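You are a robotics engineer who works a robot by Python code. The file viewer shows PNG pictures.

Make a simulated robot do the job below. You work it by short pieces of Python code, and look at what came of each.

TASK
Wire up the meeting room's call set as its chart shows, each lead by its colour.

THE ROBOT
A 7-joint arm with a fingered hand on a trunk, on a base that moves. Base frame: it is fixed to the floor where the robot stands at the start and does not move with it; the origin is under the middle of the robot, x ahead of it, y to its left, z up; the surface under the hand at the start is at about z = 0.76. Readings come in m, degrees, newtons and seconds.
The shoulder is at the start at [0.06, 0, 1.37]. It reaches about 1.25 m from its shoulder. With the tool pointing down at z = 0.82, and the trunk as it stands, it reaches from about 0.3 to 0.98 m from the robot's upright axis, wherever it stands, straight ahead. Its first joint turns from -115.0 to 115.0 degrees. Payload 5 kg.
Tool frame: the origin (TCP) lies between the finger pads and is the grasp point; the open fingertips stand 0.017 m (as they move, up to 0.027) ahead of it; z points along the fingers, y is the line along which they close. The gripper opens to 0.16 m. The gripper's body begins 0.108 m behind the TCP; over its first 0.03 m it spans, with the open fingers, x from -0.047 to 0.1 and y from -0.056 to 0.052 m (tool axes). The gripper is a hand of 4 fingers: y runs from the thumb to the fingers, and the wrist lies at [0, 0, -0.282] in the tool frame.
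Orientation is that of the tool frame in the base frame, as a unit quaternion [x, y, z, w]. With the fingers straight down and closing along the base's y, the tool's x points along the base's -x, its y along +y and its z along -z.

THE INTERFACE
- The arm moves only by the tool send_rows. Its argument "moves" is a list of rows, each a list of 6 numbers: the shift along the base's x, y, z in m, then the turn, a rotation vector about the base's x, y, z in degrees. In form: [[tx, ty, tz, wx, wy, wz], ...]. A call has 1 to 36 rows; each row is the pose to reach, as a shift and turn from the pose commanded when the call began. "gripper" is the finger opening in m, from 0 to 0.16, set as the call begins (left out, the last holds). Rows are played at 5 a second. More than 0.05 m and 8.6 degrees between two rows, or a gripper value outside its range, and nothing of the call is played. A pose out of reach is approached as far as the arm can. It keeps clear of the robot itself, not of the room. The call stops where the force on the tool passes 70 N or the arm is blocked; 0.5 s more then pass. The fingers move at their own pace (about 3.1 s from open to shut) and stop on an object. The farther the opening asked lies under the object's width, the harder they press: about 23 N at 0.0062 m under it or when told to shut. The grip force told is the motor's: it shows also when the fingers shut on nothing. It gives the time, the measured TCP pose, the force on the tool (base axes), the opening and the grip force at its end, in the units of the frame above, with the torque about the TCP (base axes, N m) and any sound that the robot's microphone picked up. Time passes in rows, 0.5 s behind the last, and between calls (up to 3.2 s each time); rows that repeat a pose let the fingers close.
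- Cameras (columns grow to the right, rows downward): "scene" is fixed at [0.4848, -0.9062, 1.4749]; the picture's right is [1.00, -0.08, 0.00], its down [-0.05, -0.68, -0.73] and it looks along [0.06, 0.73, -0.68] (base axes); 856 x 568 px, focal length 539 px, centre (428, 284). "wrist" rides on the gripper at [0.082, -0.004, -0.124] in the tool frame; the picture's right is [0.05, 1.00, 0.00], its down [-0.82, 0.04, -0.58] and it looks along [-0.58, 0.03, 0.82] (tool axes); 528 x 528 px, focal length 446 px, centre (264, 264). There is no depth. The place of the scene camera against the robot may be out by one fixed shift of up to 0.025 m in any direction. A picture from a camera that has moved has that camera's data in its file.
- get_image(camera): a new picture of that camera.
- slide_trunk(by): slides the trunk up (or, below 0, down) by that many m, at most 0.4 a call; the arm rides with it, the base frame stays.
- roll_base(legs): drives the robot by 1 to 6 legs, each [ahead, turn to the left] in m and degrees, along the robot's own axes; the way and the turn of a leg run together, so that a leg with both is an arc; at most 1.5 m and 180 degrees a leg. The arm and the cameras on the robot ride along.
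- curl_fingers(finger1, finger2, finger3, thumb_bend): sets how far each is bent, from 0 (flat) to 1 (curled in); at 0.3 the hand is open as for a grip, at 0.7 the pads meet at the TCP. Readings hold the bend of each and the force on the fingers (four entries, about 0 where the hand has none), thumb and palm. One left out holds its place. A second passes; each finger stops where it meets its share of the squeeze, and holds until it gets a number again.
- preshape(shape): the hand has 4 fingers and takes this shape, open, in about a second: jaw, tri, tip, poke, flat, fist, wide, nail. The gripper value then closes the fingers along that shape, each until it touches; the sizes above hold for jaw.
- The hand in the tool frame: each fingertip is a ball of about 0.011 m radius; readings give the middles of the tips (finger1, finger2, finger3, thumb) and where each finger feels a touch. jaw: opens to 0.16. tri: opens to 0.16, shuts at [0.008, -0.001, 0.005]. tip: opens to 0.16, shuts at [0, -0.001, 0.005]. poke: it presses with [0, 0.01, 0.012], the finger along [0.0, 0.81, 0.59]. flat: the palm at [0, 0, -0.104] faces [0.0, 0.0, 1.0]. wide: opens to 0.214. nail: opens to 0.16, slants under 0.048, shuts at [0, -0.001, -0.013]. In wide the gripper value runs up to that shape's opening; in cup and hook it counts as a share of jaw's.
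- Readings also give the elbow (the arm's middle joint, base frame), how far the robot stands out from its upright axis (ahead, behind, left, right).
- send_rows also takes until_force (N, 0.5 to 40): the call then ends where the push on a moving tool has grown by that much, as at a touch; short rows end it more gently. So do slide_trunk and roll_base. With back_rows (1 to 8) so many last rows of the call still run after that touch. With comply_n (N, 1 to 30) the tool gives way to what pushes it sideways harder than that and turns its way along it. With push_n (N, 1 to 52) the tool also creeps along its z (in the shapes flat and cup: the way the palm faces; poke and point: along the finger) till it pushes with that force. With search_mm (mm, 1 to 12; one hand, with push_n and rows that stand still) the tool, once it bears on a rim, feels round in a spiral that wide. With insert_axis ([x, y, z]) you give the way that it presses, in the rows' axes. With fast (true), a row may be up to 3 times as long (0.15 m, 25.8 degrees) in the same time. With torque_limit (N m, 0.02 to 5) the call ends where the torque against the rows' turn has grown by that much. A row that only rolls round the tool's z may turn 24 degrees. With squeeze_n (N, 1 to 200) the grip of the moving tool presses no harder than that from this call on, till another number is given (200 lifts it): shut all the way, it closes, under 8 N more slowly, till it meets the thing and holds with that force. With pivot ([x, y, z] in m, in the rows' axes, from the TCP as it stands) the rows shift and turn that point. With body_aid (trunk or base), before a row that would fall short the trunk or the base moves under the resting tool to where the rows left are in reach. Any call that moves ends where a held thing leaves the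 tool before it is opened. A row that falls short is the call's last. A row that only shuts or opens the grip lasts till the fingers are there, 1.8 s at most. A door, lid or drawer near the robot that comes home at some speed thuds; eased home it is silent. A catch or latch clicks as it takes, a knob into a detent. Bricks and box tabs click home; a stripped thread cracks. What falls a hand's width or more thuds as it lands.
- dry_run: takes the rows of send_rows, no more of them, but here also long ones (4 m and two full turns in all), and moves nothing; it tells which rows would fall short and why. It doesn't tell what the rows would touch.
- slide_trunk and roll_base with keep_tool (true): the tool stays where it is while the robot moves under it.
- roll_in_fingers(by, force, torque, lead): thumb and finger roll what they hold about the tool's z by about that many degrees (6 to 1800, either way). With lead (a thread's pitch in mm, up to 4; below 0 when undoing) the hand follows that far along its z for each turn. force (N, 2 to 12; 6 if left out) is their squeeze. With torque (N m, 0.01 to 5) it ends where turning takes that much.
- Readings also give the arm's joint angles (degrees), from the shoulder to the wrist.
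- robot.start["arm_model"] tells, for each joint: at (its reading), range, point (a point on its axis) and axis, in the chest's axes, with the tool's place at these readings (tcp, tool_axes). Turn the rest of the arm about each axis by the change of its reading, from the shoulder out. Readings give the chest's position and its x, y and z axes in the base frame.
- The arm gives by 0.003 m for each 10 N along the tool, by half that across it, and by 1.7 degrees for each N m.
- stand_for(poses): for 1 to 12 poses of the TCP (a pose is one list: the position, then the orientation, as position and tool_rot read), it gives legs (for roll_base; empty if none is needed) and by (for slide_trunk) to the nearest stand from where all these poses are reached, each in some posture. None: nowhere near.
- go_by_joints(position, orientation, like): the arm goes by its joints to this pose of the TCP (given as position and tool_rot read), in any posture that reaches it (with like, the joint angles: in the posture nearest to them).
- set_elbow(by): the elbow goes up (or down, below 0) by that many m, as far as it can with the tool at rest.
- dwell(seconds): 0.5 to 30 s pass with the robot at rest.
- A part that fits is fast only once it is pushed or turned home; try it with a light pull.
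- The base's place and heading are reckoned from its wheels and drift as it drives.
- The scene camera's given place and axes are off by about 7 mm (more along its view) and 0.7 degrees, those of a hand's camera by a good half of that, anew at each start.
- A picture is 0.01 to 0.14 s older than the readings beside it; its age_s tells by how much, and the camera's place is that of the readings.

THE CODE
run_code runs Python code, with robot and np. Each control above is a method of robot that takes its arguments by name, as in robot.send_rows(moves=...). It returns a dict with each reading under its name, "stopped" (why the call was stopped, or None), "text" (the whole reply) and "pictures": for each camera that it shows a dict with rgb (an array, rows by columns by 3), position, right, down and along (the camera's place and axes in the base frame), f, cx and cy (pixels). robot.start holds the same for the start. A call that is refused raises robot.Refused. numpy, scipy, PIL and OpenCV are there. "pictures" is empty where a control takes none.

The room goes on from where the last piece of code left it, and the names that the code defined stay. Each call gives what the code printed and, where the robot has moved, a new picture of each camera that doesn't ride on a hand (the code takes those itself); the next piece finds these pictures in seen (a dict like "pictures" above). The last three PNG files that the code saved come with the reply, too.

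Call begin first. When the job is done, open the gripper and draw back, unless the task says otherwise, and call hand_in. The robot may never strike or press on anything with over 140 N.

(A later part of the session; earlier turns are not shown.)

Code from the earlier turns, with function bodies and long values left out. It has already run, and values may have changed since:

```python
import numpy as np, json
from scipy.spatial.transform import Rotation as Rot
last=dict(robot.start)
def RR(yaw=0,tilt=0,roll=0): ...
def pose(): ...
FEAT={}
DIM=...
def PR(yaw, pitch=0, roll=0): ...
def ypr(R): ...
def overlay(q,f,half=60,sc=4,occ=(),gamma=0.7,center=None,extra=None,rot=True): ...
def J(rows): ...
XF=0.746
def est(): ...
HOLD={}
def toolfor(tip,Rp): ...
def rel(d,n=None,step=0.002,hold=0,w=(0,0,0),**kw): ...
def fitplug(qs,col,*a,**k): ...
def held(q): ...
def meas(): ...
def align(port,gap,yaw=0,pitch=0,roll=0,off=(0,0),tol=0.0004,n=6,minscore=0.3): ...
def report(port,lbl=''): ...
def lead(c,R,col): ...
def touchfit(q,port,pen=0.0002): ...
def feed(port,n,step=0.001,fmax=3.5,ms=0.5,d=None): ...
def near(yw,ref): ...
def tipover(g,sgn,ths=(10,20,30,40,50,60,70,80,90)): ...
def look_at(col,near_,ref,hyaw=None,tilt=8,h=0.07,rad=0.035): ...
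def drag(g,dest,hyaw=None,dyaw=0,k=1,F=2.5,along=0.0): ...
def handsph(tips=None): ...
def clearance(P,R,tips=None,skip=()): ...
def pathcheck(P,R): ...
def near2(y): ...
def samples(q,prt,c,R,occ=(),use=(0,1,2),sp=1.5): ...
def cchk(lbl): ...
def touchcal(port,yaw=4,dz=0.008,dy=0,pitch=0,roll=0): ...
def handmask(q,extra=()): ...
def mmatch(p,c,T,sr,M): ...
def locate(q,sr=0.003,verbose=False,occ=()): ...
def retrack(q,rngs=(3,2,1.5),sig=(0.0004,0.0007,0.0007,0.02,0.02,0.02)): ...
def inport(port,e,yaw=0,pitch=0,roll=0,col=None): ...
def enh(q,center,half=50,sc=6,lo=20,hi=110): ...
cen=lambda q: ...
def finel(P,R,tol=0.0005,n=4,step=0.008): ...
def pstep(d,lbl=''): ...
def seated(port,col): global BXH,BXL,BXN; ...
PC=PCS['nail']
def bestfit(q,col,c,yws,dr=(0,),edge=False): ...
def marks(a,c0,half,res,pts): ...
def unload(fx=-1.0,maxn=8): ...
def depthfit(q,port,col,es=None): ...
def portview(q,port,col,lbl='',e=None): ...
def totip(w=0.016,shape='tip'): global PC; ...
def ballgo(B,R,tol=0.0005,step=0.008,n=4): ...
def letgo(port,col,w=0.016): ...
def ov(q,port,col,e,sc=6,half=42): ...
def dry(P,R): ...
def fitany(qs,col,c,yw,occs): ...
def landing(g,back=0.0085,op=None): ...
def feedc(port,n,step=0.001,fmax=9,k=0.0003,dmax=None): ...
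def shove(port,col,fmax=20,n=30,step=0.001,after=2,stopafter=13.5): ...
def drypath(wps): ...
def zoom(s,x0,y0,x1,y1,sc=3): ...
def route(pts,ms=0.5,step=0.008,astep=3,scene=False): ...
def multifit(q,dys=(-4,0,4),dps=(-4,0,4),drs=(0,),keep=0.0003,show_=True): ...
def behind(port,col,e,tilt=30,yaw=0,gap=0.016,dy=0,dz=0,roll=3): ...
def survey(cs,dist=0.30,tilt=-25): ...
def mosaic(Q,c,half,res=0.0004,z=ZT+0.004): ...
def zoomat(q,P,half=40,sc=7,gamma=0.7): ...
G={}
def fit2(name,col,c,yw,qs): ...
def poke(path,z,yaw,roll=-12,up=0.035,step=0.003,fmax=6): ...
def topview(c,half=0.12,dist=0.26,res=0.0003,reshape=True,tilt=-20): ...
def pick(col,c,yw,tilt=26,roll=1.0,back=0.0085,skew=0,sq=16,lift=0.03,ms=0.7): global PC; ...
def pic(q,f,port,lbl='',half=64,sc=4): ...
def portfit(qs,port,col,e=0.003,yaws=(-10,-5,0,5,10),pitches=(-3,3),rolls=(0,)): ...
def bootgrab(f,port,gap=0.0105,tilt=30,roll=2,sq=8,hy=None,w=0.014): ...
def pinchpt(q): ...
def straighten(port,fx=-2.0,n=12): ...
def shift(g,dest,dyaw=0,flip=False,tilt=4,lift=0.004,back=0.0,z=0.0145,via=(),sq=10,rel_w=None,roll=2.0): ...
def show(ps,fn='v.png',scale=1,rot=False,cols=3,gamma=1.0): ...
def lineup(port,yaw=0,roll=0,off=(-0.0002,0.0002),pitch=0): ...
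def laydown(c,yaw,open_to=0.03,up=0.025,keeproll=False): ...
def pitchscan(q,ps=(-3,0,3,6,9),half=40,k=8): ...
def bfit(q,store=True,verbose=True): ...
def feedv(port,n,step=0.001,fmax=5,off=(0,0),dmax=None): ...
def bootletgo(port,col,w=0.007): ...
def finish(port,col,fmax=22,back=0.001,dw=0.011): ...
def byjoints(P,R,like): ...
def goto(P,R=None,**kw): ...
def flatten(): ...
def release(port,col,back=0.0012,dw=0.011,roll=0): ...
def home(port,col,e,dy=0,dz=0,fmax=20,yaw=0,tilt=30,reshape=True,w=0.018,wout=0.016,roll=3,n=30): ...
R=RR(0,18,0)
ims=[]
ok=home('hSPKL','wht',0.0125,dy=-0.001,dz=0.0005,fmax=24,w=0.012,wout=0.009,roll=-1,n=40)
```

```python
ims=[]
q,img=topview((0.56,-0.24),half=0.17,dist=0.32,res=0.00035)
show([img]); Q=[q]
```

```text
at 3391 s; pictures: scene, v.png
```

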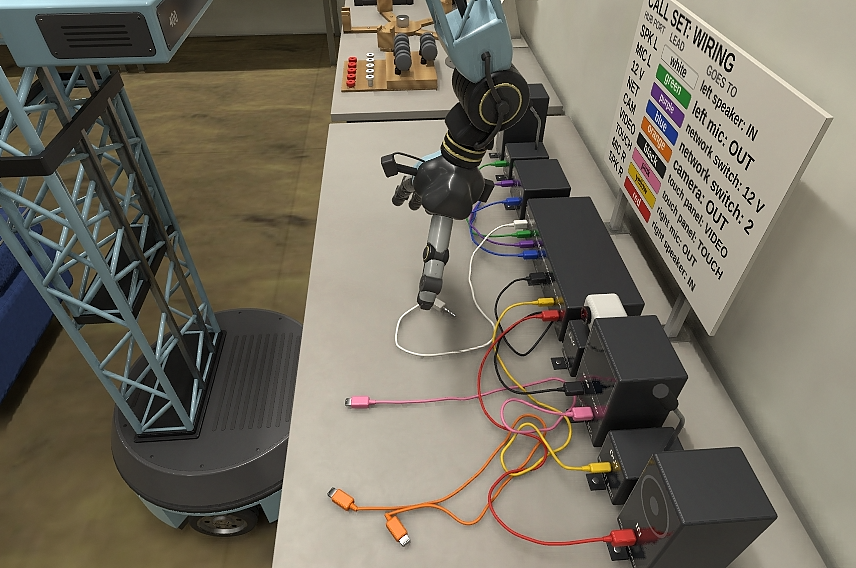

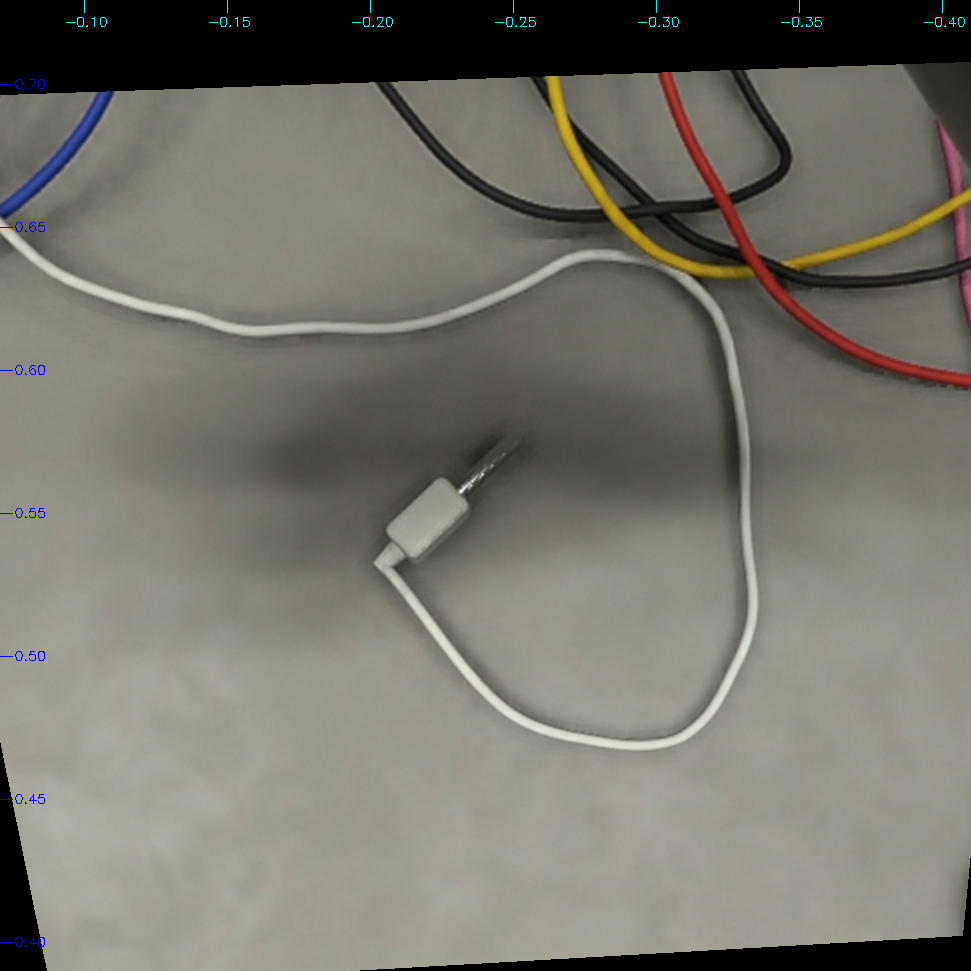

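```python
ims=[]; sc=[]
G['wht2']=fitany(Q,'wht',(0.547,-0.22),-46,[[]]); g=G['wht2']; ims.append(overlay(Q[0],g,60,4,[]))
goto(np.array([0.53,-0.22,0.88]),RR(-30,10,0),step=0.03)
totip(DIM['wht'][0]+0.010,'nail')
goto(np.array([0.54,-0.215,0.84]),RR(-43,22,2.5),step=0.03)
q,f=pick('wht',g['c'],ypr(g['R'])[0],tilt=22,skew=3,roll=2.5,back=0.0065,sq=18,lift=0.025,ms=0.55,hmax=17)
flatten(); print(last['joint angles']); show(ims)
```

```text
wht flat [ 0.5472 -0.2201  0.7671] [-46.4  -0.   -0.1] scores [0.65]
wht flat [ 0.5466 -0.2199  0.7681] [-47.    0.1  -0.2] scores [0.81]
heights [10.2 13.6 31.4 13.2] [0.0, 0.0, 0.0, 0.0, 3.0, 0.0] [0.1, 0.3, 3.5]
wht [ 0.5458 -0.2193  0.7679] [-46.6   0.2  -0.1] rms 0.29 160
balls in plug [[-6.0, 23.4, 5.7], [-5.6, -23.5, 5.2]]
shut [3.6, 14.4, 0.1, 0.1, 14.5, 0.1] 0.0098
inhand tip [ 0.5762 -0.2514  0.7918] ypr [-46.6   0.4   5.7] rel hand [ -2.8 -21.2   2.3] balls in plug [[-6.4, 15.6, 3.7], [-5.5, -15.7, 8.9]] rms 0.16 88
bend [0.01, 0.73, 0.0, 0.58]
[0.9, 70.9, -19.0, 123.3, -11.3, -32.5, -39.4]
at 3418 s; pictures: scene, v.png
```

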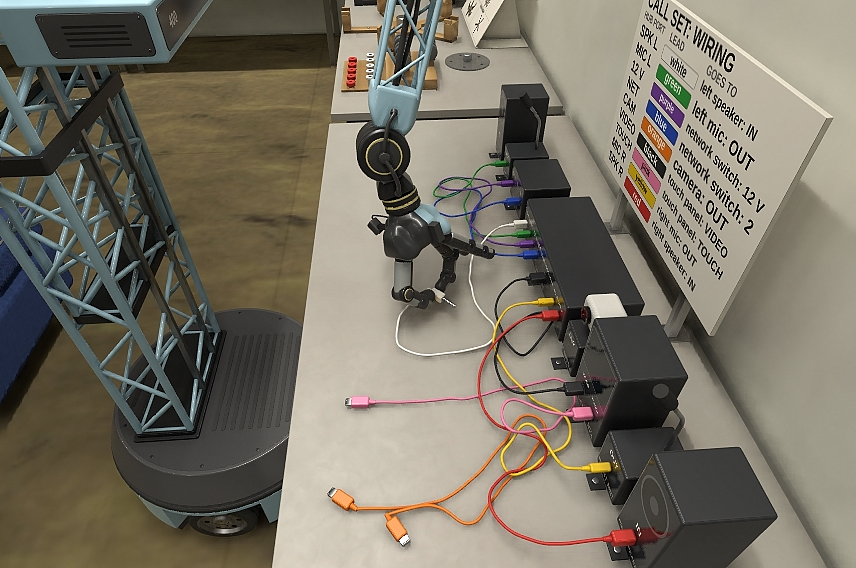

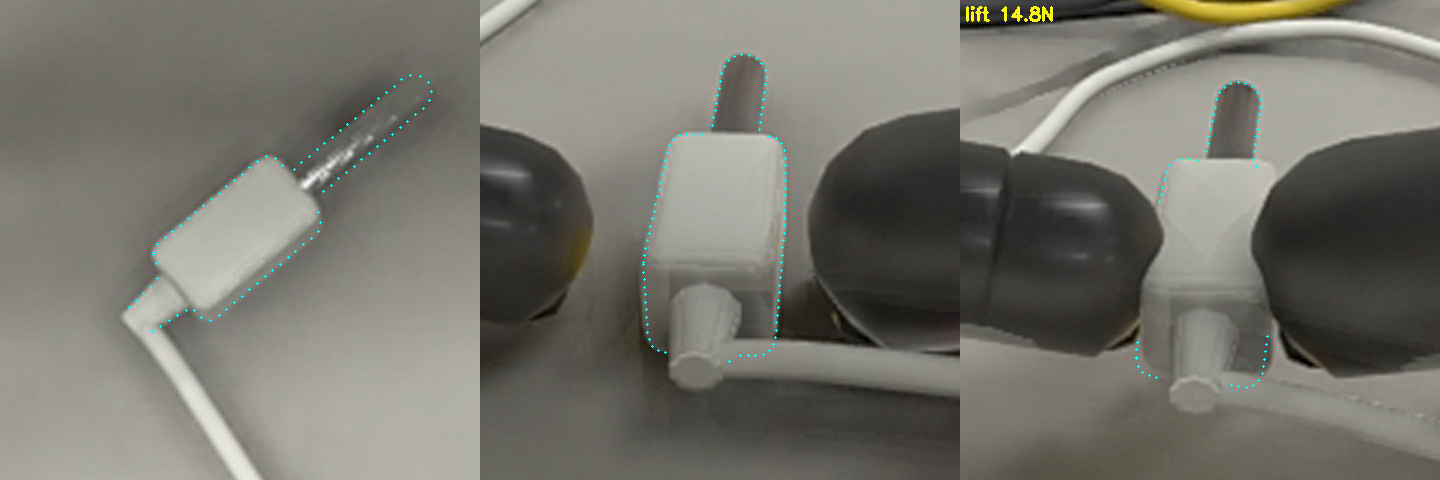

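```python
ims=[]; sc=[]
HOLD['R']=HOLD['R']@PR(0,0,-5)
W=[((0.555,-0.19,0.80),0),((0.525,-0.115,0.81),45),((0.50,-0.02,0.815),75),((0.50,0.10,0.82),82),((0.52,0.22,0.825),68),((0.58,0.31,0.825),40),((0.66,0.32,0.822),12),((0.725,0.306,0.809),1)]
wp=[toolfor(t,PR(y)) for t,y in W]
p0,r0=pose(); r=robot.dry_run(moves=J([np.r_[np.array(P)-p0,Rot.from_matrix(R@r0.T).as_rotvec(degrees=True)] for P,R in wp])); print(r['text'][:300])
if r['text'].startswith('every row'):
    route(W,scene=True,ms=0.3)
    print(last['joint angles'])
    show(ims,cols=4); show([s['rgb'][110:400,330:600] for s in sc],fn='s.png',scale=1.7,cols=4)
```

```text
every row is in reach
fingertips at the last pose, as now bent (base frame): [[0.639, 0.43, 0.811], [0.676, 0.32, 0.814], [0.695, 0.434, 0.833], [0.676, 0.288, 0.816]]
0 0.45 [0.9, -0.2, 1.0] 14.8 [-0.0002, 0.0065, -0.0129] [0.0002, -0.01, -0.0136]
inhand tip [ 0.556  -0.1896  0.8   ] ypr [-0.6  0.1  0.1] rel hand [ -3.1 -20.9  -2.7] balls in plug [[-6.3, 14.9, 5.3], [-5.2, -16.7, 7.7]] rms 0.18 91
0 re 0.47 [0.9, -0.2, 1.0] 14.8 [-0.0002, 0.0065, -0.0129] [0.0002, -0.01, -0.0136]
45 0.56 [-0.1, -0.1, -0.1] 14.7 [0.0001, 0.0056, -0.0132] [0.0005, -0.0096, -0.0142]
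inhand tip [ 0.524  -0.1155  0.8091] ypr [45.1 -0.6  1.1] rel hand [ -3.  -21.6  -1.4] balls in plug [[-6.6, 15.1, 4.5], [-5.6, -16.4, 7.7]] rms 0.22 88
45 re 0.6 [-0.1, -0.1, -0.1] 14.7 [0.0001, 0.0056, -0.0132] [0.0005, -0.0096, -0.0142]
75 0.57 [0.9, 0.6, -0.3] 14.8 [-0.0001, 0.0062, -0.013] [0.0001, -0.0087, -0.0138]
inhand tip [ 0.4998 -0.0196  0.8156] ypr [75.2 -0.1  1.4] rel hand [ -2.9 -21.7  -0.2] balls in plug [[-6.6, 15.3, 4.2], [-5.6, -16.2, 8.0]] rms 0.22 89
75 re 0.58 [0.9, 0.6, -0.3] 14.8 [-0.0001, 0.0062, -0.013] [0.0001, -0.0087, -0.0138]
82 0.52 [1.0, 0.6, -0.5] 14.6 [0.0001, 0.0051, -0.0139] [0.0001, -0.009, -0.0143]
inhand tip [0.5009 0.1    0.8189] ypr [82.2  0.1  1. ] rel hand [ -2.8 -21.6   0.8] balls in plug [[-6.6, 15.4, 3.9], [-5.6, -16.0, 8.3]] rms 0.17 89
82 re 0.54 [1.0, 0.6, -0.5] 14.6 [0.0001, 0.0051, -0.0139] [0.0001, -0.009, -0.0143]
68 0.61 [-0.1, 0.6, -1.1] 14.7 [-0.0002, 0.006, -0.0133] [-0.0003, -0.0095, -0.0139]
inhand tip [0.52   0.2202 0.8274] ypr [68.2  0.1  0.8] rel hand [ -2.8 -21.5   1.5] balls in plug [[-6.5, 15.4, 3.8], [-5.6, -15.9, 8.6]] rms 0.17 90
68 re 0.62 [-0.1, 0.6, -1.1] 14.7 [-0.0002, 0.006, -0.0133] [-0.0003, -0.0095, -0.0139]
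goto None pos [0.5419 0.2823 0.8155] err 0.004 0.41 F [0.3, 0.1, 0.0]
40 0.53 [0.3, 0.1, 0.0] 14.6 [-0.0002, 0.0055, -0.0128] [-0.0004, -0.0085, -0.0132]
inhand tip [0.5775 0.3104 0.8232] ypr [39.7  0.2  0.5] rel hand [ -2.8 -21.6   2.2] balls in plug [[-6.5, 15.5, 3.6], [-5.6, -15.7, 8.8]] rms 0.13 88
40 re 0.56 [0.3, 0.1, 0.0] 14.6 [-0.0002, 0.0055, -0.0128] [-0.0004, -0.0085, -0.0132]
12 0.37 [0.4, -1.0, -1.0] 14.4 [-0.0004, 0.0058, -0.0134] [0.001, -0.0085, -0.0132]
inhand tip [0.6615 0.3212 0.8244] ypr [12.1  1.3 -0.1] rel hand [ -2.9 -20.    2.4] balls in plug [[-6.0, 15.5, 4.4], [-4.9, -15.7, 9.6]] rms 0.14 96
12 re 0.38 [0.4, -1.0, -1.0] 14.4 [-0.0004, 0.0058, -0.0134] [0.001, -0.0085, -0.0132]
1 0.5 [0.5, 0.2, 0.1] 14.4 [0.0003, 0.0061, -0.0129] [-0.0003, -0.0096, -0.014]
inhand tip [0.725  0.3058 0.8094] ypr [ 1.1 -0.7 -1. ] rel hand [ -3.  -21.    1.5] balls in plug [[-6.5, 15.4, 3.9], [-5.4, -15.9, 8.7]] rms 0.21 92
1 re 0.58 [0.5, 0.2, 0.1] 14.4 [0.0003, 0.0061, -0.0129] [-0.0003, -0.0096, -0.014]
[-43.8, 68.8, -15.4, 101.5, 0.0, -4.1, -54.5]
at 3443 s; pictures: scene, v.png, s.png
```

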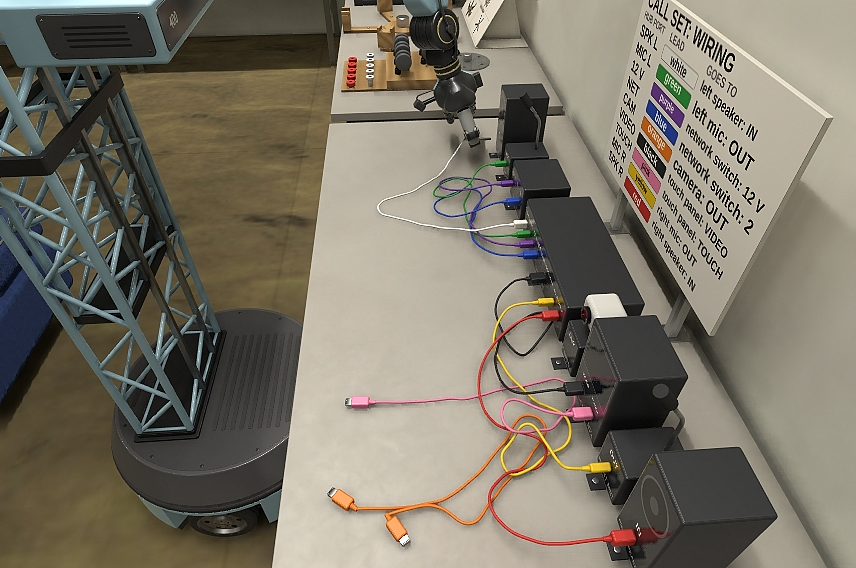

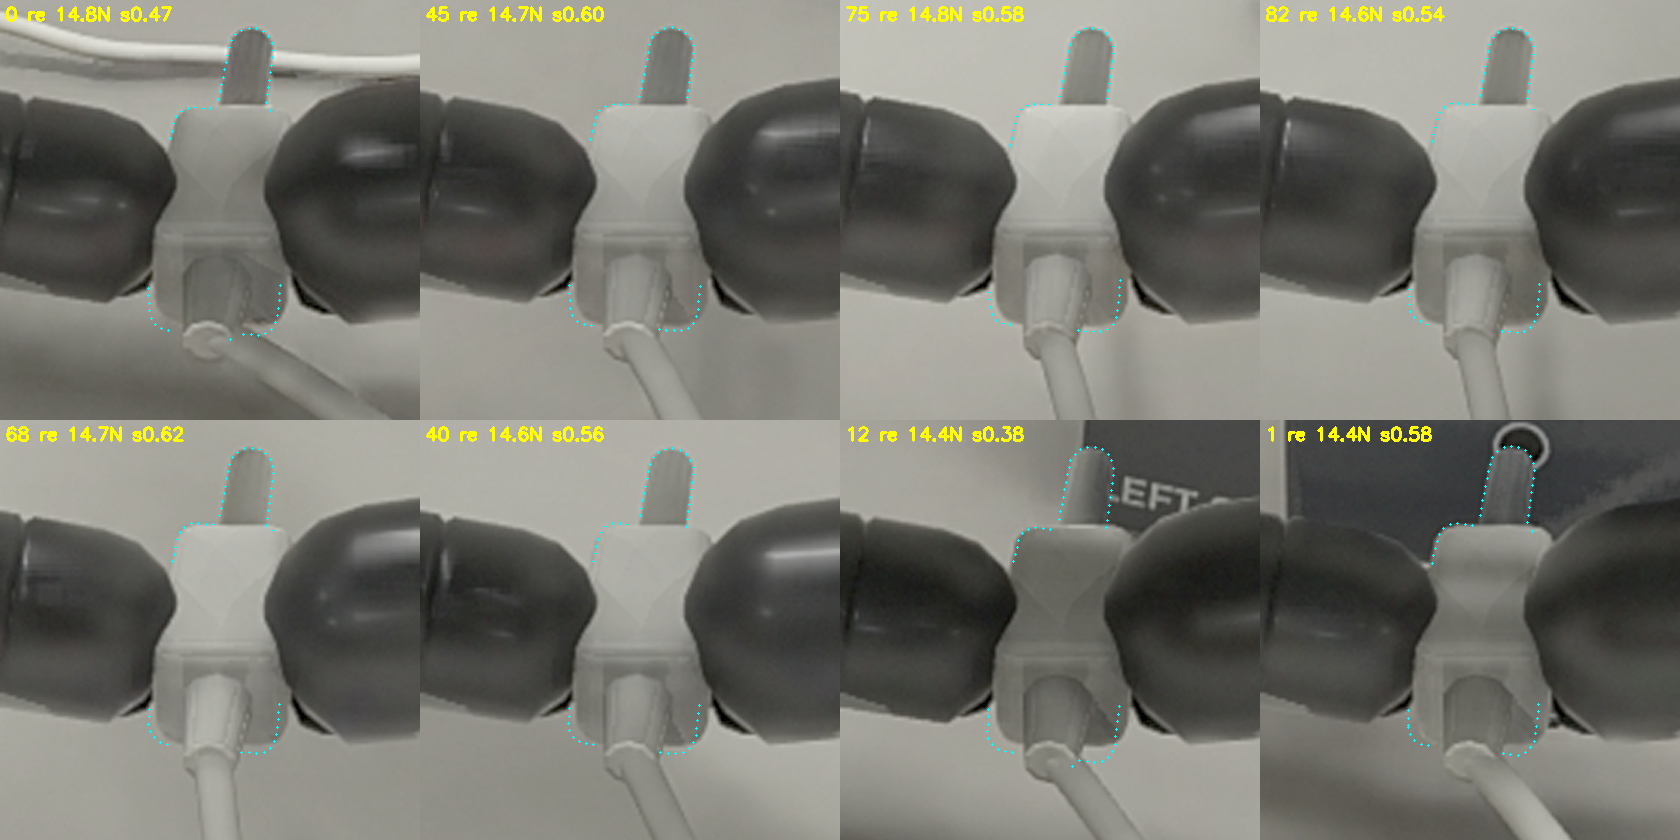

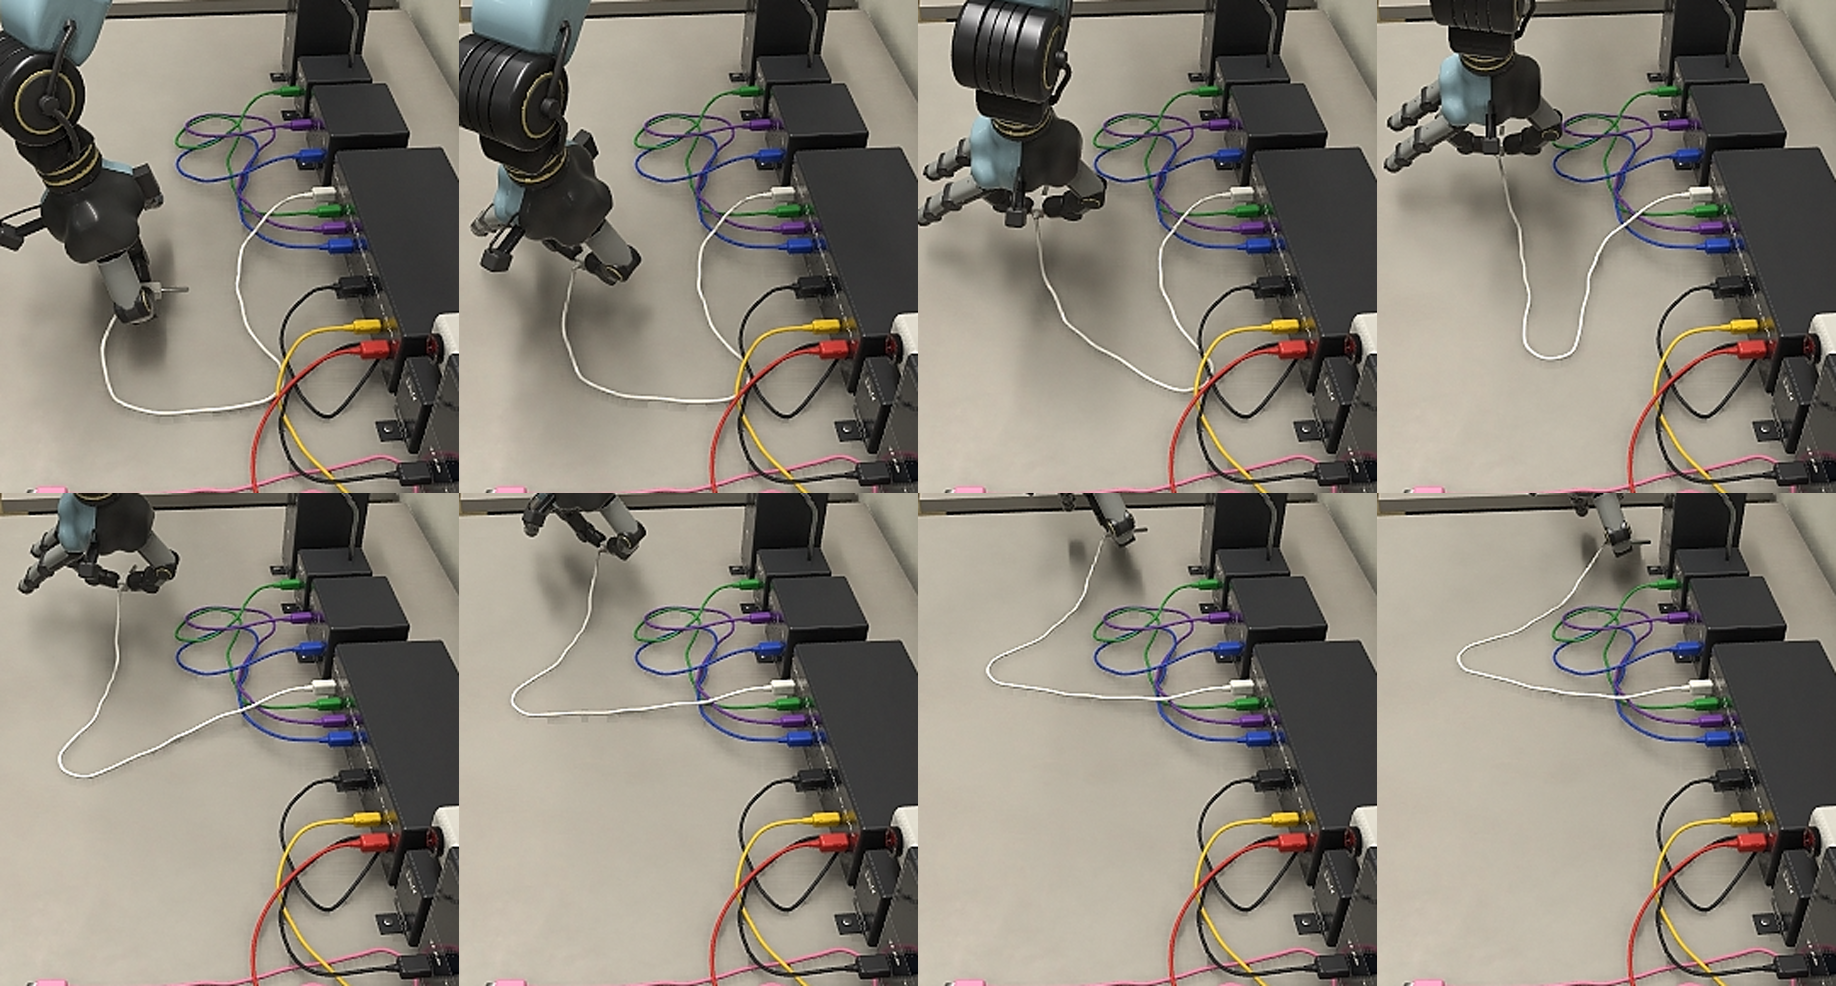

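```python
ims=[]
DIM['wh2']=DIM['wht']; HOLD['col']='wh2'
HOLD['R']=HOLD['R']@PR(0,0,-4)
multifit(est(),dys=(-2,0,2),dps=(-2,0,2),drs=(0,-3),keep=0.0005)
show(ims)
```

```text
0.811 0.26 [0.6817 0.3046 0.8104] [ 0.9 -1.  -8.7]
   0.805 0.28 [0.6816 0.3046 0.8104] [ 1.1 -1.3 -8.6]
   0.803 0.26 [0.6817 0.3046 0.8104] [ 1.1 -1.1 -8.5]
   0.8 0.26 [0.6817 0.3046 0.8104] [ 0.9 -1.2 -8.6]
tip [0.7253 0.3053 0.8096] rel hand [ -3.2 -21.3  -6.3] balls [[-6.8, 15.1, 5.6], [-5.7, -16.6, 6.1]]
at 3443 s; pictures: v.png
```

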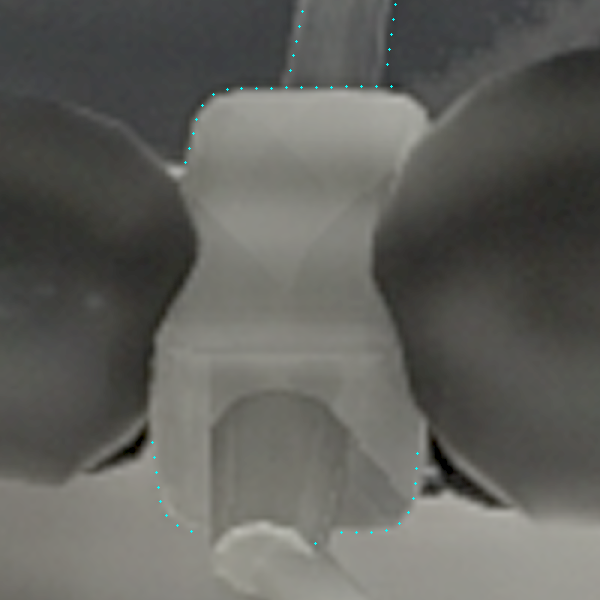

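```python
ims=[]
ok=touchcal('LS',yaw=1,dz=0.009,roll=-1); print(ok)
multifit(est(),dys=(-2,0,2),dps=(-2,0,2),keep=0.0001,show_=False)
q,f=lineup('LS',yaw=0,roll=-1,off=(-0.0002,0.0004))
print(last['joint angles']); show(ims)
```

```text
align 1 [-0.5  0.5  0. ] [-0.3 -0.2  0.3] score 0.77
 align 1 [ 0.2 -0.7  0.2] [-0.2 -0.2  0.3] score 0.74
touch at -0.0 [-1.88, -0.27, -0.12] [0.02, -0.01, -0.06] [0.0, 14.6, 0.0, 0.0, 14.6, 0.1] score 0.75 f3x 0.7253169944533757
shift along ray mm [ 0.2  0.  -0.1]
True
   0.813 0.34 [0.6997 0.3059 0.809 ] [2.  1.4 0.9]
   0.812 0.34 [0.6997 0.3059 0.809 ] [2.  1.3 0.9]
   0.811 0.33 [0.6997 0.3058 0.809 ] [1.9 1.2 0.7]
   0.804 0.33 [0.6997 0.3059 0.809 ] [2.1 1.  1.3]
tip [0.7433 0.3074 0.8101] rel hand [ -1.7 -19.9  -4.1] balls [[-6.4, 15.5, 5.6], [-5.9, -16.2, 7.0]]
 align 1 [ 1.5 -0.1  0.2] [ 0.1 -0.1  0.1] score 0.69
   0.863 0.2 [0.693  0.3057 0.7997] [-1.8 -2.  -2.3]
   0.862 0.23 [0.693  0.3057 0.7998] [-1.6 -2.1 -2.1]
   0.859 0.22 [0.693  0.3057 0.7998] [-1.8 -2.1 -2.2]
   0.857 0.22 [0.693  0.3057 0.7997] [-1.7 -2.  -2. ]
tip [0.7366 0.3043 0.7982] rel hand [ -3.6 -21.7  -5.9] balls [[-7.2, 15.0, 5.5], [-5.8, -16.7, 6.3]]
 align 5 [-1.  -0.8  0.6] [-0.2 -0.1  0. ] score 0.74
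al depth -1.0 dy 0.6 dz -0.2 ypr [-0.  -0.1 -0.8] score 0.73 f3x 0.7248 F [0.19, -0.25, -0.18] ff [0.1, 14.4, 0.0, 0.0, 14.5, 0.1]  
[-35.5, 69.1, -9.1, 101.0, -3.7, -10.8, -55.0]
at 3460 s; pictures: scene, v.png
```

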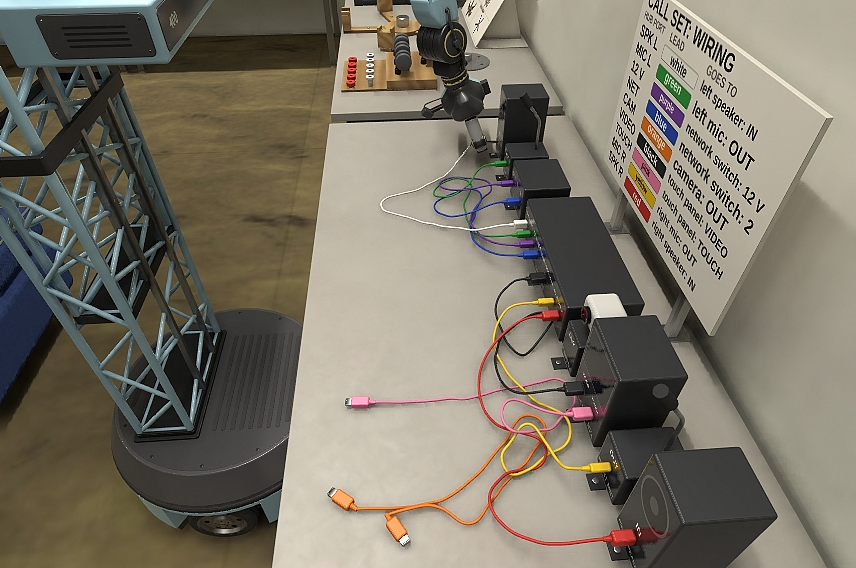

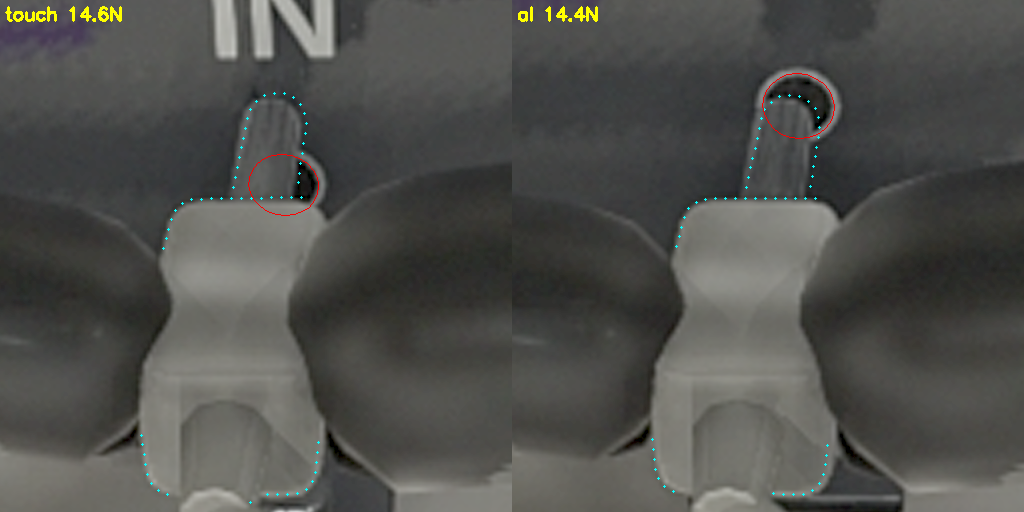

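```python
ims=[]
rel([-0.0008,-0.0012,0.0005],n=2,hold=3); report('LS','corr')
q,f=feedv('LS',5,fmax=3.5,off=(-0.0007,0.0004))
if -last['mean force'][0]<3.5:
    q,f=feedv('LS',13,step=0.0015,fmax=8,off=(-0.0007,0.0004),dmax=0.0165)
show(ims)
```

```text
corr depth -1.6 dy -0.9 dz 0.3 ypr [-0.  -0.  -0.7] score 0.73 f3x 0.7241 F [-0.19, 0.1, -0.2] ff [0.0, 14.5, 0.1, 0.1, 14.5, 0.1]  
depth -0.8 dy -0.9 dz 0.2 [0.36, 0.18, -0.09] [14.3, 0.0, 0.1, 14.5] score 0.73  
depth -0.1 dy -0.8 dz -0.0 [0.2, -0.24, -0.27] [14.3, 0.0, 0.1, 14.6] score 0.73  
depth 0.4 dy -0.8 dz 0.9 [-0.24, 0.11, -0.13] [14.3, 0.0, 0.0, 14.5] score 0.73  
depth 2.4 dy -0.5 dz 0.4 [-0.35, 0.25, -0.24] [14.3, 0.0, 0.1, 14.5] score 0.73  
depth 2.4 dy -0.5 dz 0.4 [-0.1, 0.19, -0.23] [14.4, 0.0, 0.0, 14.5] score 0.73  
depth 4.6 dy -0.6 dz 0.1 [-0.4, -0.56, -0.02] [14.4, 0.1, 0.0, 14.7] score 0.75  
depth 6.2 dy -0.5 dz 0.2 [-0.25, -0.22, 0.06] [14.6, 0.0, 0.1, 14.8] score 0.74  
depth 7.5 dy -0.6 dz 1.3 [0.01, -0.46, -0.04] [14.5, 0.1, 0.0, 14.8] score 0.68  
depth 9.7 dy -0.9 dz 0.6 [-0.29, -0.28, 0.07] [14.4, 0.1, 0.0, 14.7] score 0.74  
depth 10.2 dy -1.0 dz 0.6 [-1.38, -0.63, 0.01] [14.5, 0.0, 0.0, 15.0] score 0.74  
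depth 11.3 dy -1.0 dz 0.5 [-3.01, -0.27, 0.53] [14.8, 0.0, 0.0, 15.1] score 0.73  
depth 11.9 dy -1.0 dz 0.7 [-4.39, -0.24, 0.12] [14.7, 0.1, 0.0, 15.0] score 0.71  
depth 14.1 dy -1.0 dz 0.6 [-3.25, 0.09, 0.45] [15.0, 0.1, 0.0, 14.7] score 0.71  
depth 16.1 dy -1.0 dz 0.4 [-3.97, 0.32, 0.62] [15.0, 0.1, 0.1, 14.6] score 0.70  
depth 16.7 dy -1.0 dz 0.5 [-3.69, 0.49, 0.35] [15.1, 0.0, 0.0, 14.5] score 0.70
at 3475 s; pictures: scene, v.png
```

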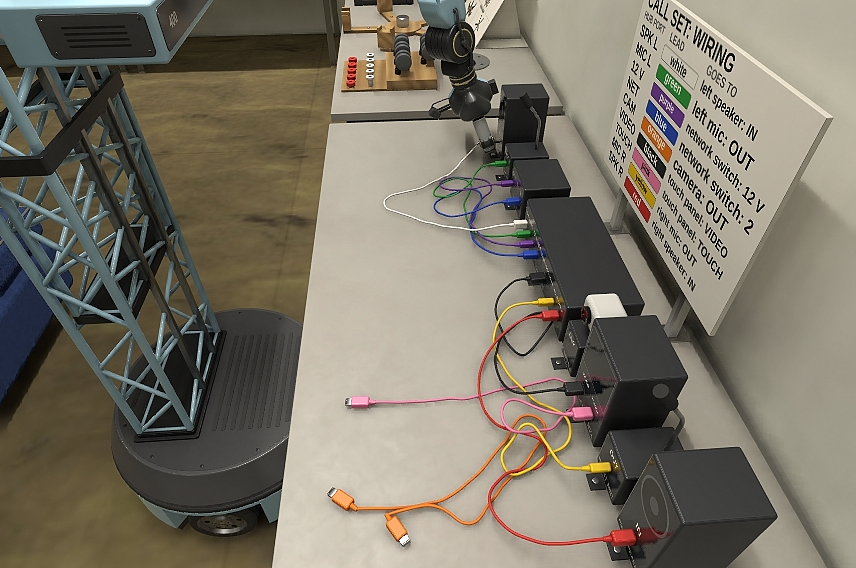

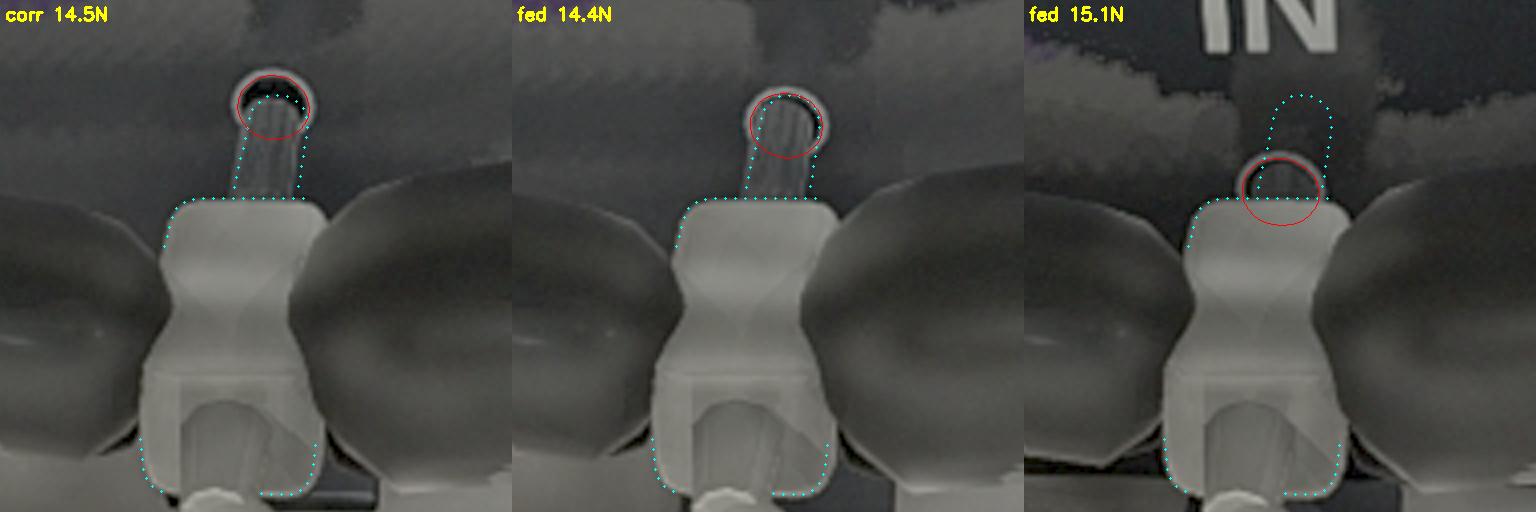

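```python
ims=[]
e,s=release('LS','wh2',back=0.0008); ims.pop()
f=portfit([locate(est())],'LS','wh2',e=0.016,yaws=(-3,0,3),pitches=(-2,2))
X=FEAT['LS']['X']; d=f['boot']-X; e=f['tip'][0]-XF
if f['score']>0.7 and abs(d[1])<0.003 and abs(d[2])<0.004 and e>0.012:
    ok=home('LS','wh2',min(e,0.016),dy=d[1]*0.5,fmax=24,w=0.022,n=40); print(ok)
show(ims,cols=3,scale=0.8)
```

```text
opened [-0.82, 0.14, 0.3] [0.1, 0.1, 0.0, 0.0, 0.0, 0.0]
released depth 16.5 score 0.42
portfit depth 13.6 ypr [ 1.1 -2.4 -1.9] boot end [-53.9  -1.8   3.5] score 0.91
above depth 24.5 score 0.39
balls [[0.6852, 0.3267, 0.7997], [0.6856, 0.2823, 0.7995]] [-0.14, 0.13, 0.23]
behind depth 16.5 score 0.63
closed [-0.54, 0.06, -0.05] [0.0, 0.4, 0.0, 0.0, 0.0, 0.0]
ball x 0.6861 dy -2.6 dz -1.5 [-2.26, 0.21, 0.47] [0.9, 0.1, 0.0, 0.1]  
ball x 0.6870 dy -2.1 dz -0.7 [-4.07, 0.09, 0.06] [1.6, 0.0, 0.0, 0.1]  
ball x 0.6875 dy -2.7 dz -0.8 [-4.6, 0.23, 0.01] [2.3, 0.0, 0.1, 0.1]  
ball x 0.6880 dy -2.5 dz -0.5 [-5.07, 0.46, -0.05] [2.5, 0.0, 0.0, 0.4]  
ball x 0.6880 dy -2.7 dz 0.1 [-5.85, 0.59, -1.07] [3.0, 0.0, 0.0, 0.3]  
ball x 0.6891 dy -1.6 dz -0.3 [-7.16, 0.5, -0.5] [3.5, 0.0, 0.0, 0.7]  
ball x 0.6901 dy -2.6 dz -0.3 [-8.67, 1.03, -0.38] [5.1, 0.0, 0.0, 0.8]  
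ball x 0.6903 dy -2.7 dz 0.1 [-9.79, 1.04, -1.27] [6.0, 0.0, 0.1, 0.9]  
ball x 0.6907 dy -2.6 dz 0.3 [-11.84, 1.61, -1.75] [7.1, 0.0, 0.1, 1.3]  
ball x 0.6911 dy -2.4 dz -0.2 [-12.4, 1.21, -1.25] [7.0, 0.1, 0.0, 1.8]  
ball x 0.6910 dy -2.4 dz -0.0 [-12.09, 1.05, -1.04] [7.9, 0.0, 0.0, 1.9]  
ball x 0.6913 dy -2.1 dz 0.8 [-13.71, 1.15, -1.03] [8.1, 0.1, 0.0, 2.5]  
ball x 0.6947 dy -2.5 dz 0.2 [-11.47, 1.42, -0.9] [7.1, 0.1, 0.0, 2.2]  
ball x 0.6961 dy -2.6 dz -0.3 [-10.82, 1.62, -0.45] [6.9, 0.1, 0.0, 2.1]  
ball x 0.6965 dy -3.0 dz -0.2 [-11.66, 2.57, -1.16] [8.2, 0.0, 0.0, 1.9]  
ball x 0.6963 dy -2.3 dz -0.2 [-13.06, 2.74, -1.23] [9.3, 0.1, 0.1, 2.3]  
ball x 0.6973 dy -2.5 dz -0.6 [-11.92, 2.71, -0.28] [8.7, 0.0, 0.1, 2.1]  
ball x 0.6982 dy -2.5 dz -0.4 [-12.36, 2.93, -0.35] [9.1, 0.0, 0.0, 2.0]  
ball x 0.7001 dy -1.6 dz -0.5 [-13.83, 3.34, -2.13] [9.9, 0.0, 0.1, 2.5]  
ball x 0.7002 dy -1.7 dz -0.5 [-13.84, 2.68, -1.46] [10.0, 0.0, 0.0, 2.6]  
ball x 0.7016 dy -1.8 dz -0.5 [-13.25, 2.47, -1.19] [9.4, 0.1, 0.1, 2.5] snap 
ball x 0.7017 dy -1.8 dz -0.2 [-14.21, 2.85, -2.53] [10.1, 0.0, 0.0, 2.8]  
pushed depth 31.5 score 0.75
unloaded [0.1, 1.87, 0.0] [0.1, 0.3, 0.0, 0.0, 0.0, 0.0]
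seat depth 30.5 score 0.78
True
at 3530 s; pictures: scene, v.png
```

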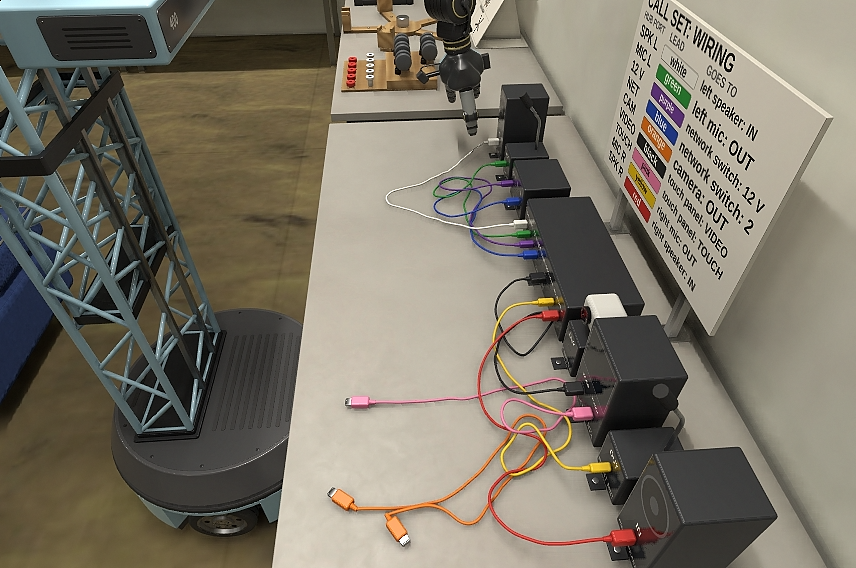

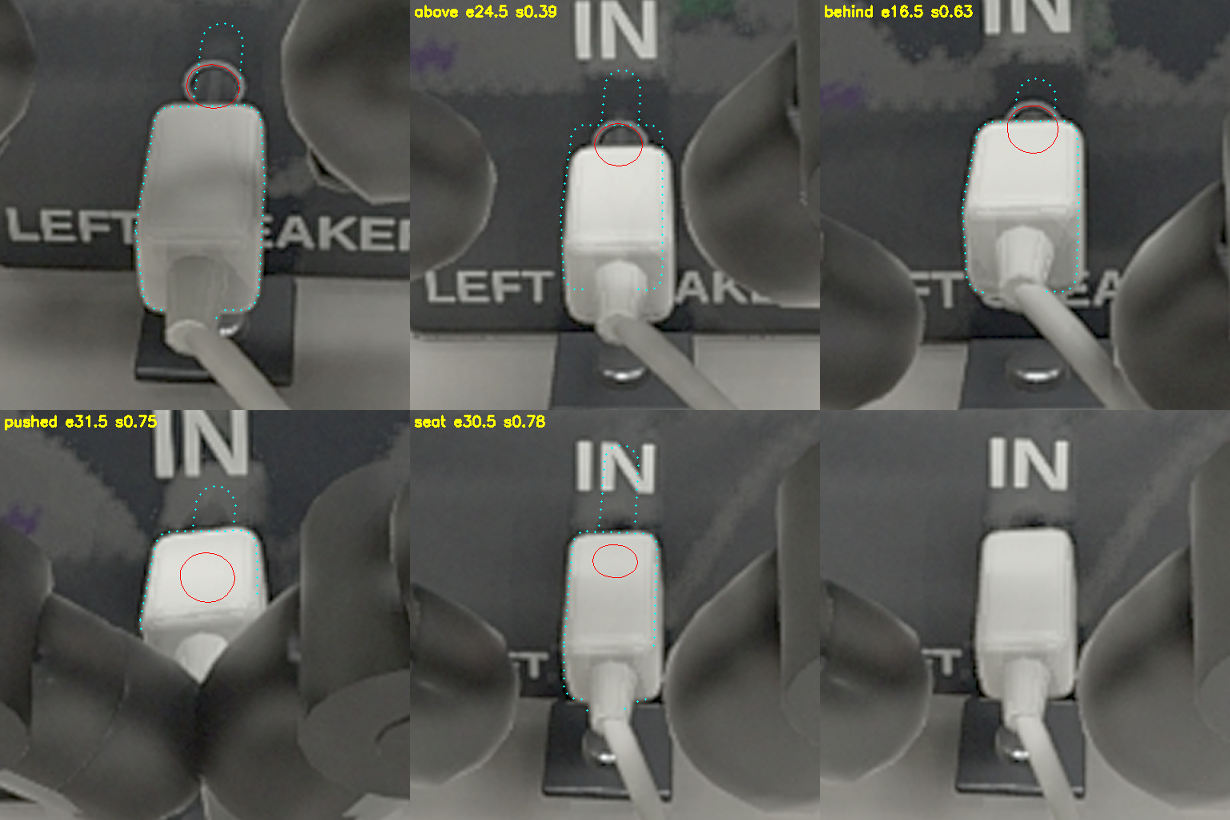

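```python
ims=[]
goto(np.array([0.60,0.25,0.90]),RR(0,5,0),step=0.025)
goto(np.array([0.58,-0.2,0.92]),RR(0,-15,0),step=0.035)
q,img=topview((0.62,-0.32),half=0.12,dist=0.30)
Q=[q]+survey([(0.62,-0.52),(0.45,-0.57),(0.45,-0.38)])
M=mosaic(Q,(0.54,-0.44),0.25)
print(last['joint angles']); show([M])
```

```text
goto None pos [ 0.4137 -0.5729  0.8987] err 0.0032 0.21 F [-0.4, -0.3, -0.6]
[37.2, 58.1, -2.0, 106.3, -22.6, 37.9, -108.0]
at 3543 s; pictures: scene, v.png
```

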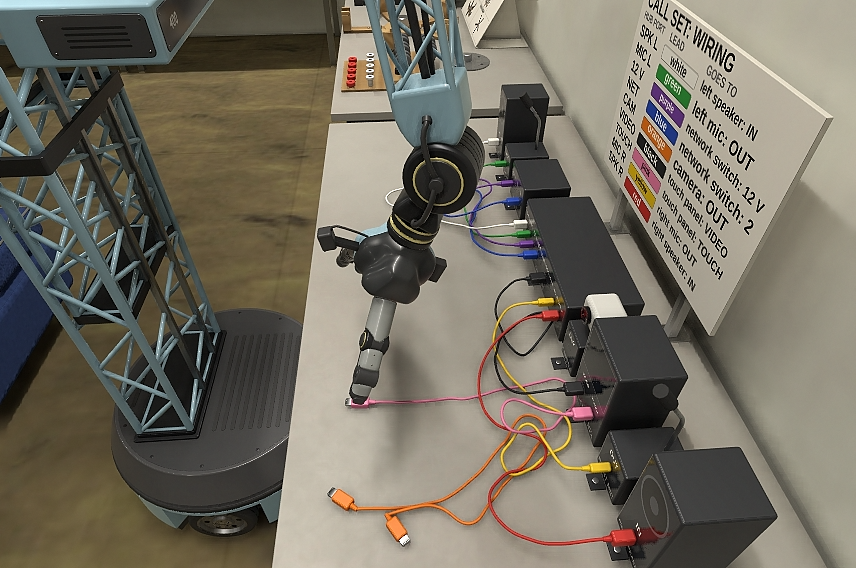

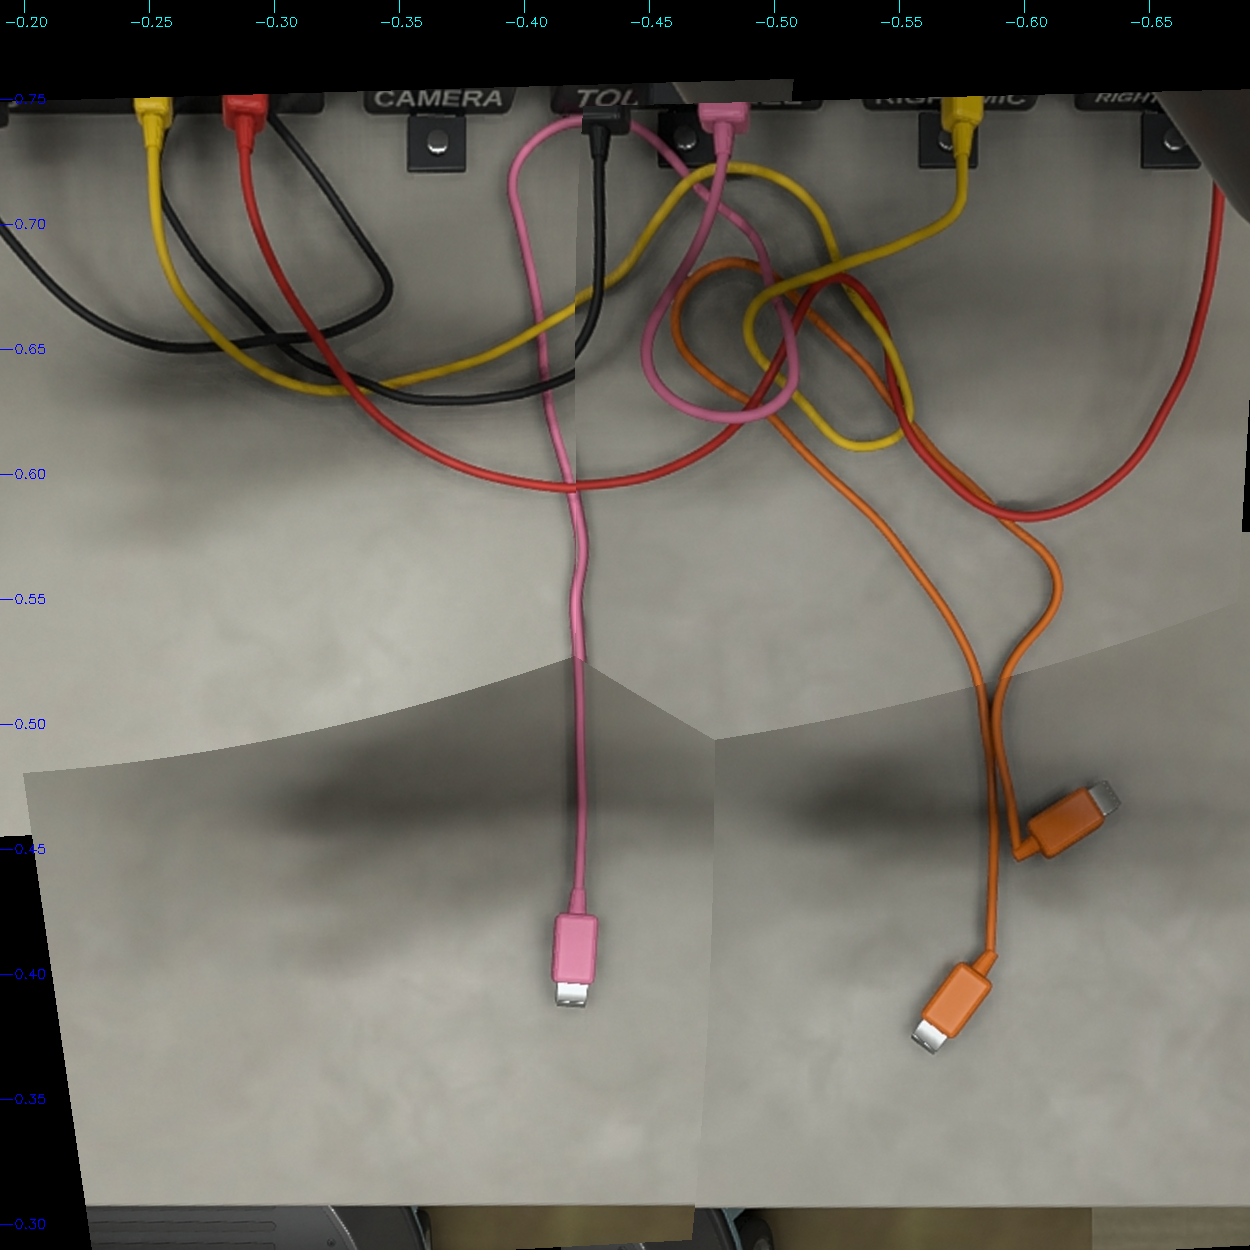

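```python
ims=[]
G['pnk']=fitany([Q[3]],'pnk',(0.41,-0.42),176,[[]]); g=G['pnk']
G['org1']=fitany([Q[2]],'org',(0.39,-0.573),144,[[]])
goto(np.array([0.41,-0.42,0.86]),RR(-4,4,2),step=0.035)
totip(DIM['pnk'][0]+0.009,'tip')
shift(g,(0.432,-0.325),dyaw=-36,flip=True,via=[((0.415,-0.375),-18)])
q,img=topview((0.46,-0.34),half=0.12,dist=0.26,res=0.0004)
G['pnk']=fitany([q],'pnk',(0.432,-0.325),140,[[]])
show(ims+[img]); print(last['joint angles'])
```

```text
pnk flat [ 0.4108 -0.4193  0.7654] [176.4  -0.    0. ] scores [0.96, 0.57]
org flat [ 0.3905 -0.5723  0.7655] [143.3   0.   -0. ] scores [0.96, 0.54]
pnk flat [ 0.4097 -0.4199  0.7665] [176.1   0.    0.3] scores [0.92, 0.4]
heights [36.2 15.6 35.6 14.8] touch
grip [0.0, 8.5, 0.0, 0.0, 9.2, 0.0]
moved [-0.5, -0.3, -0.2] [0.0, 8.4, 0.0, 0.0, 8.2, 0.0]
moved [-0.5, 0.1, -0.4] [0.1, 8.3, 0.0, 0.0, 8.1, 0.0]
pnk flat [ 0.4332 -0.326   0.765 ] [140.3   0.   -0.1] scores [0.95, 0.52]
[33.1, 60.1, -4.1, 110.5, -18.2, 26.6, -108.1]
at 3576 s; pictures: scene, v.png
```

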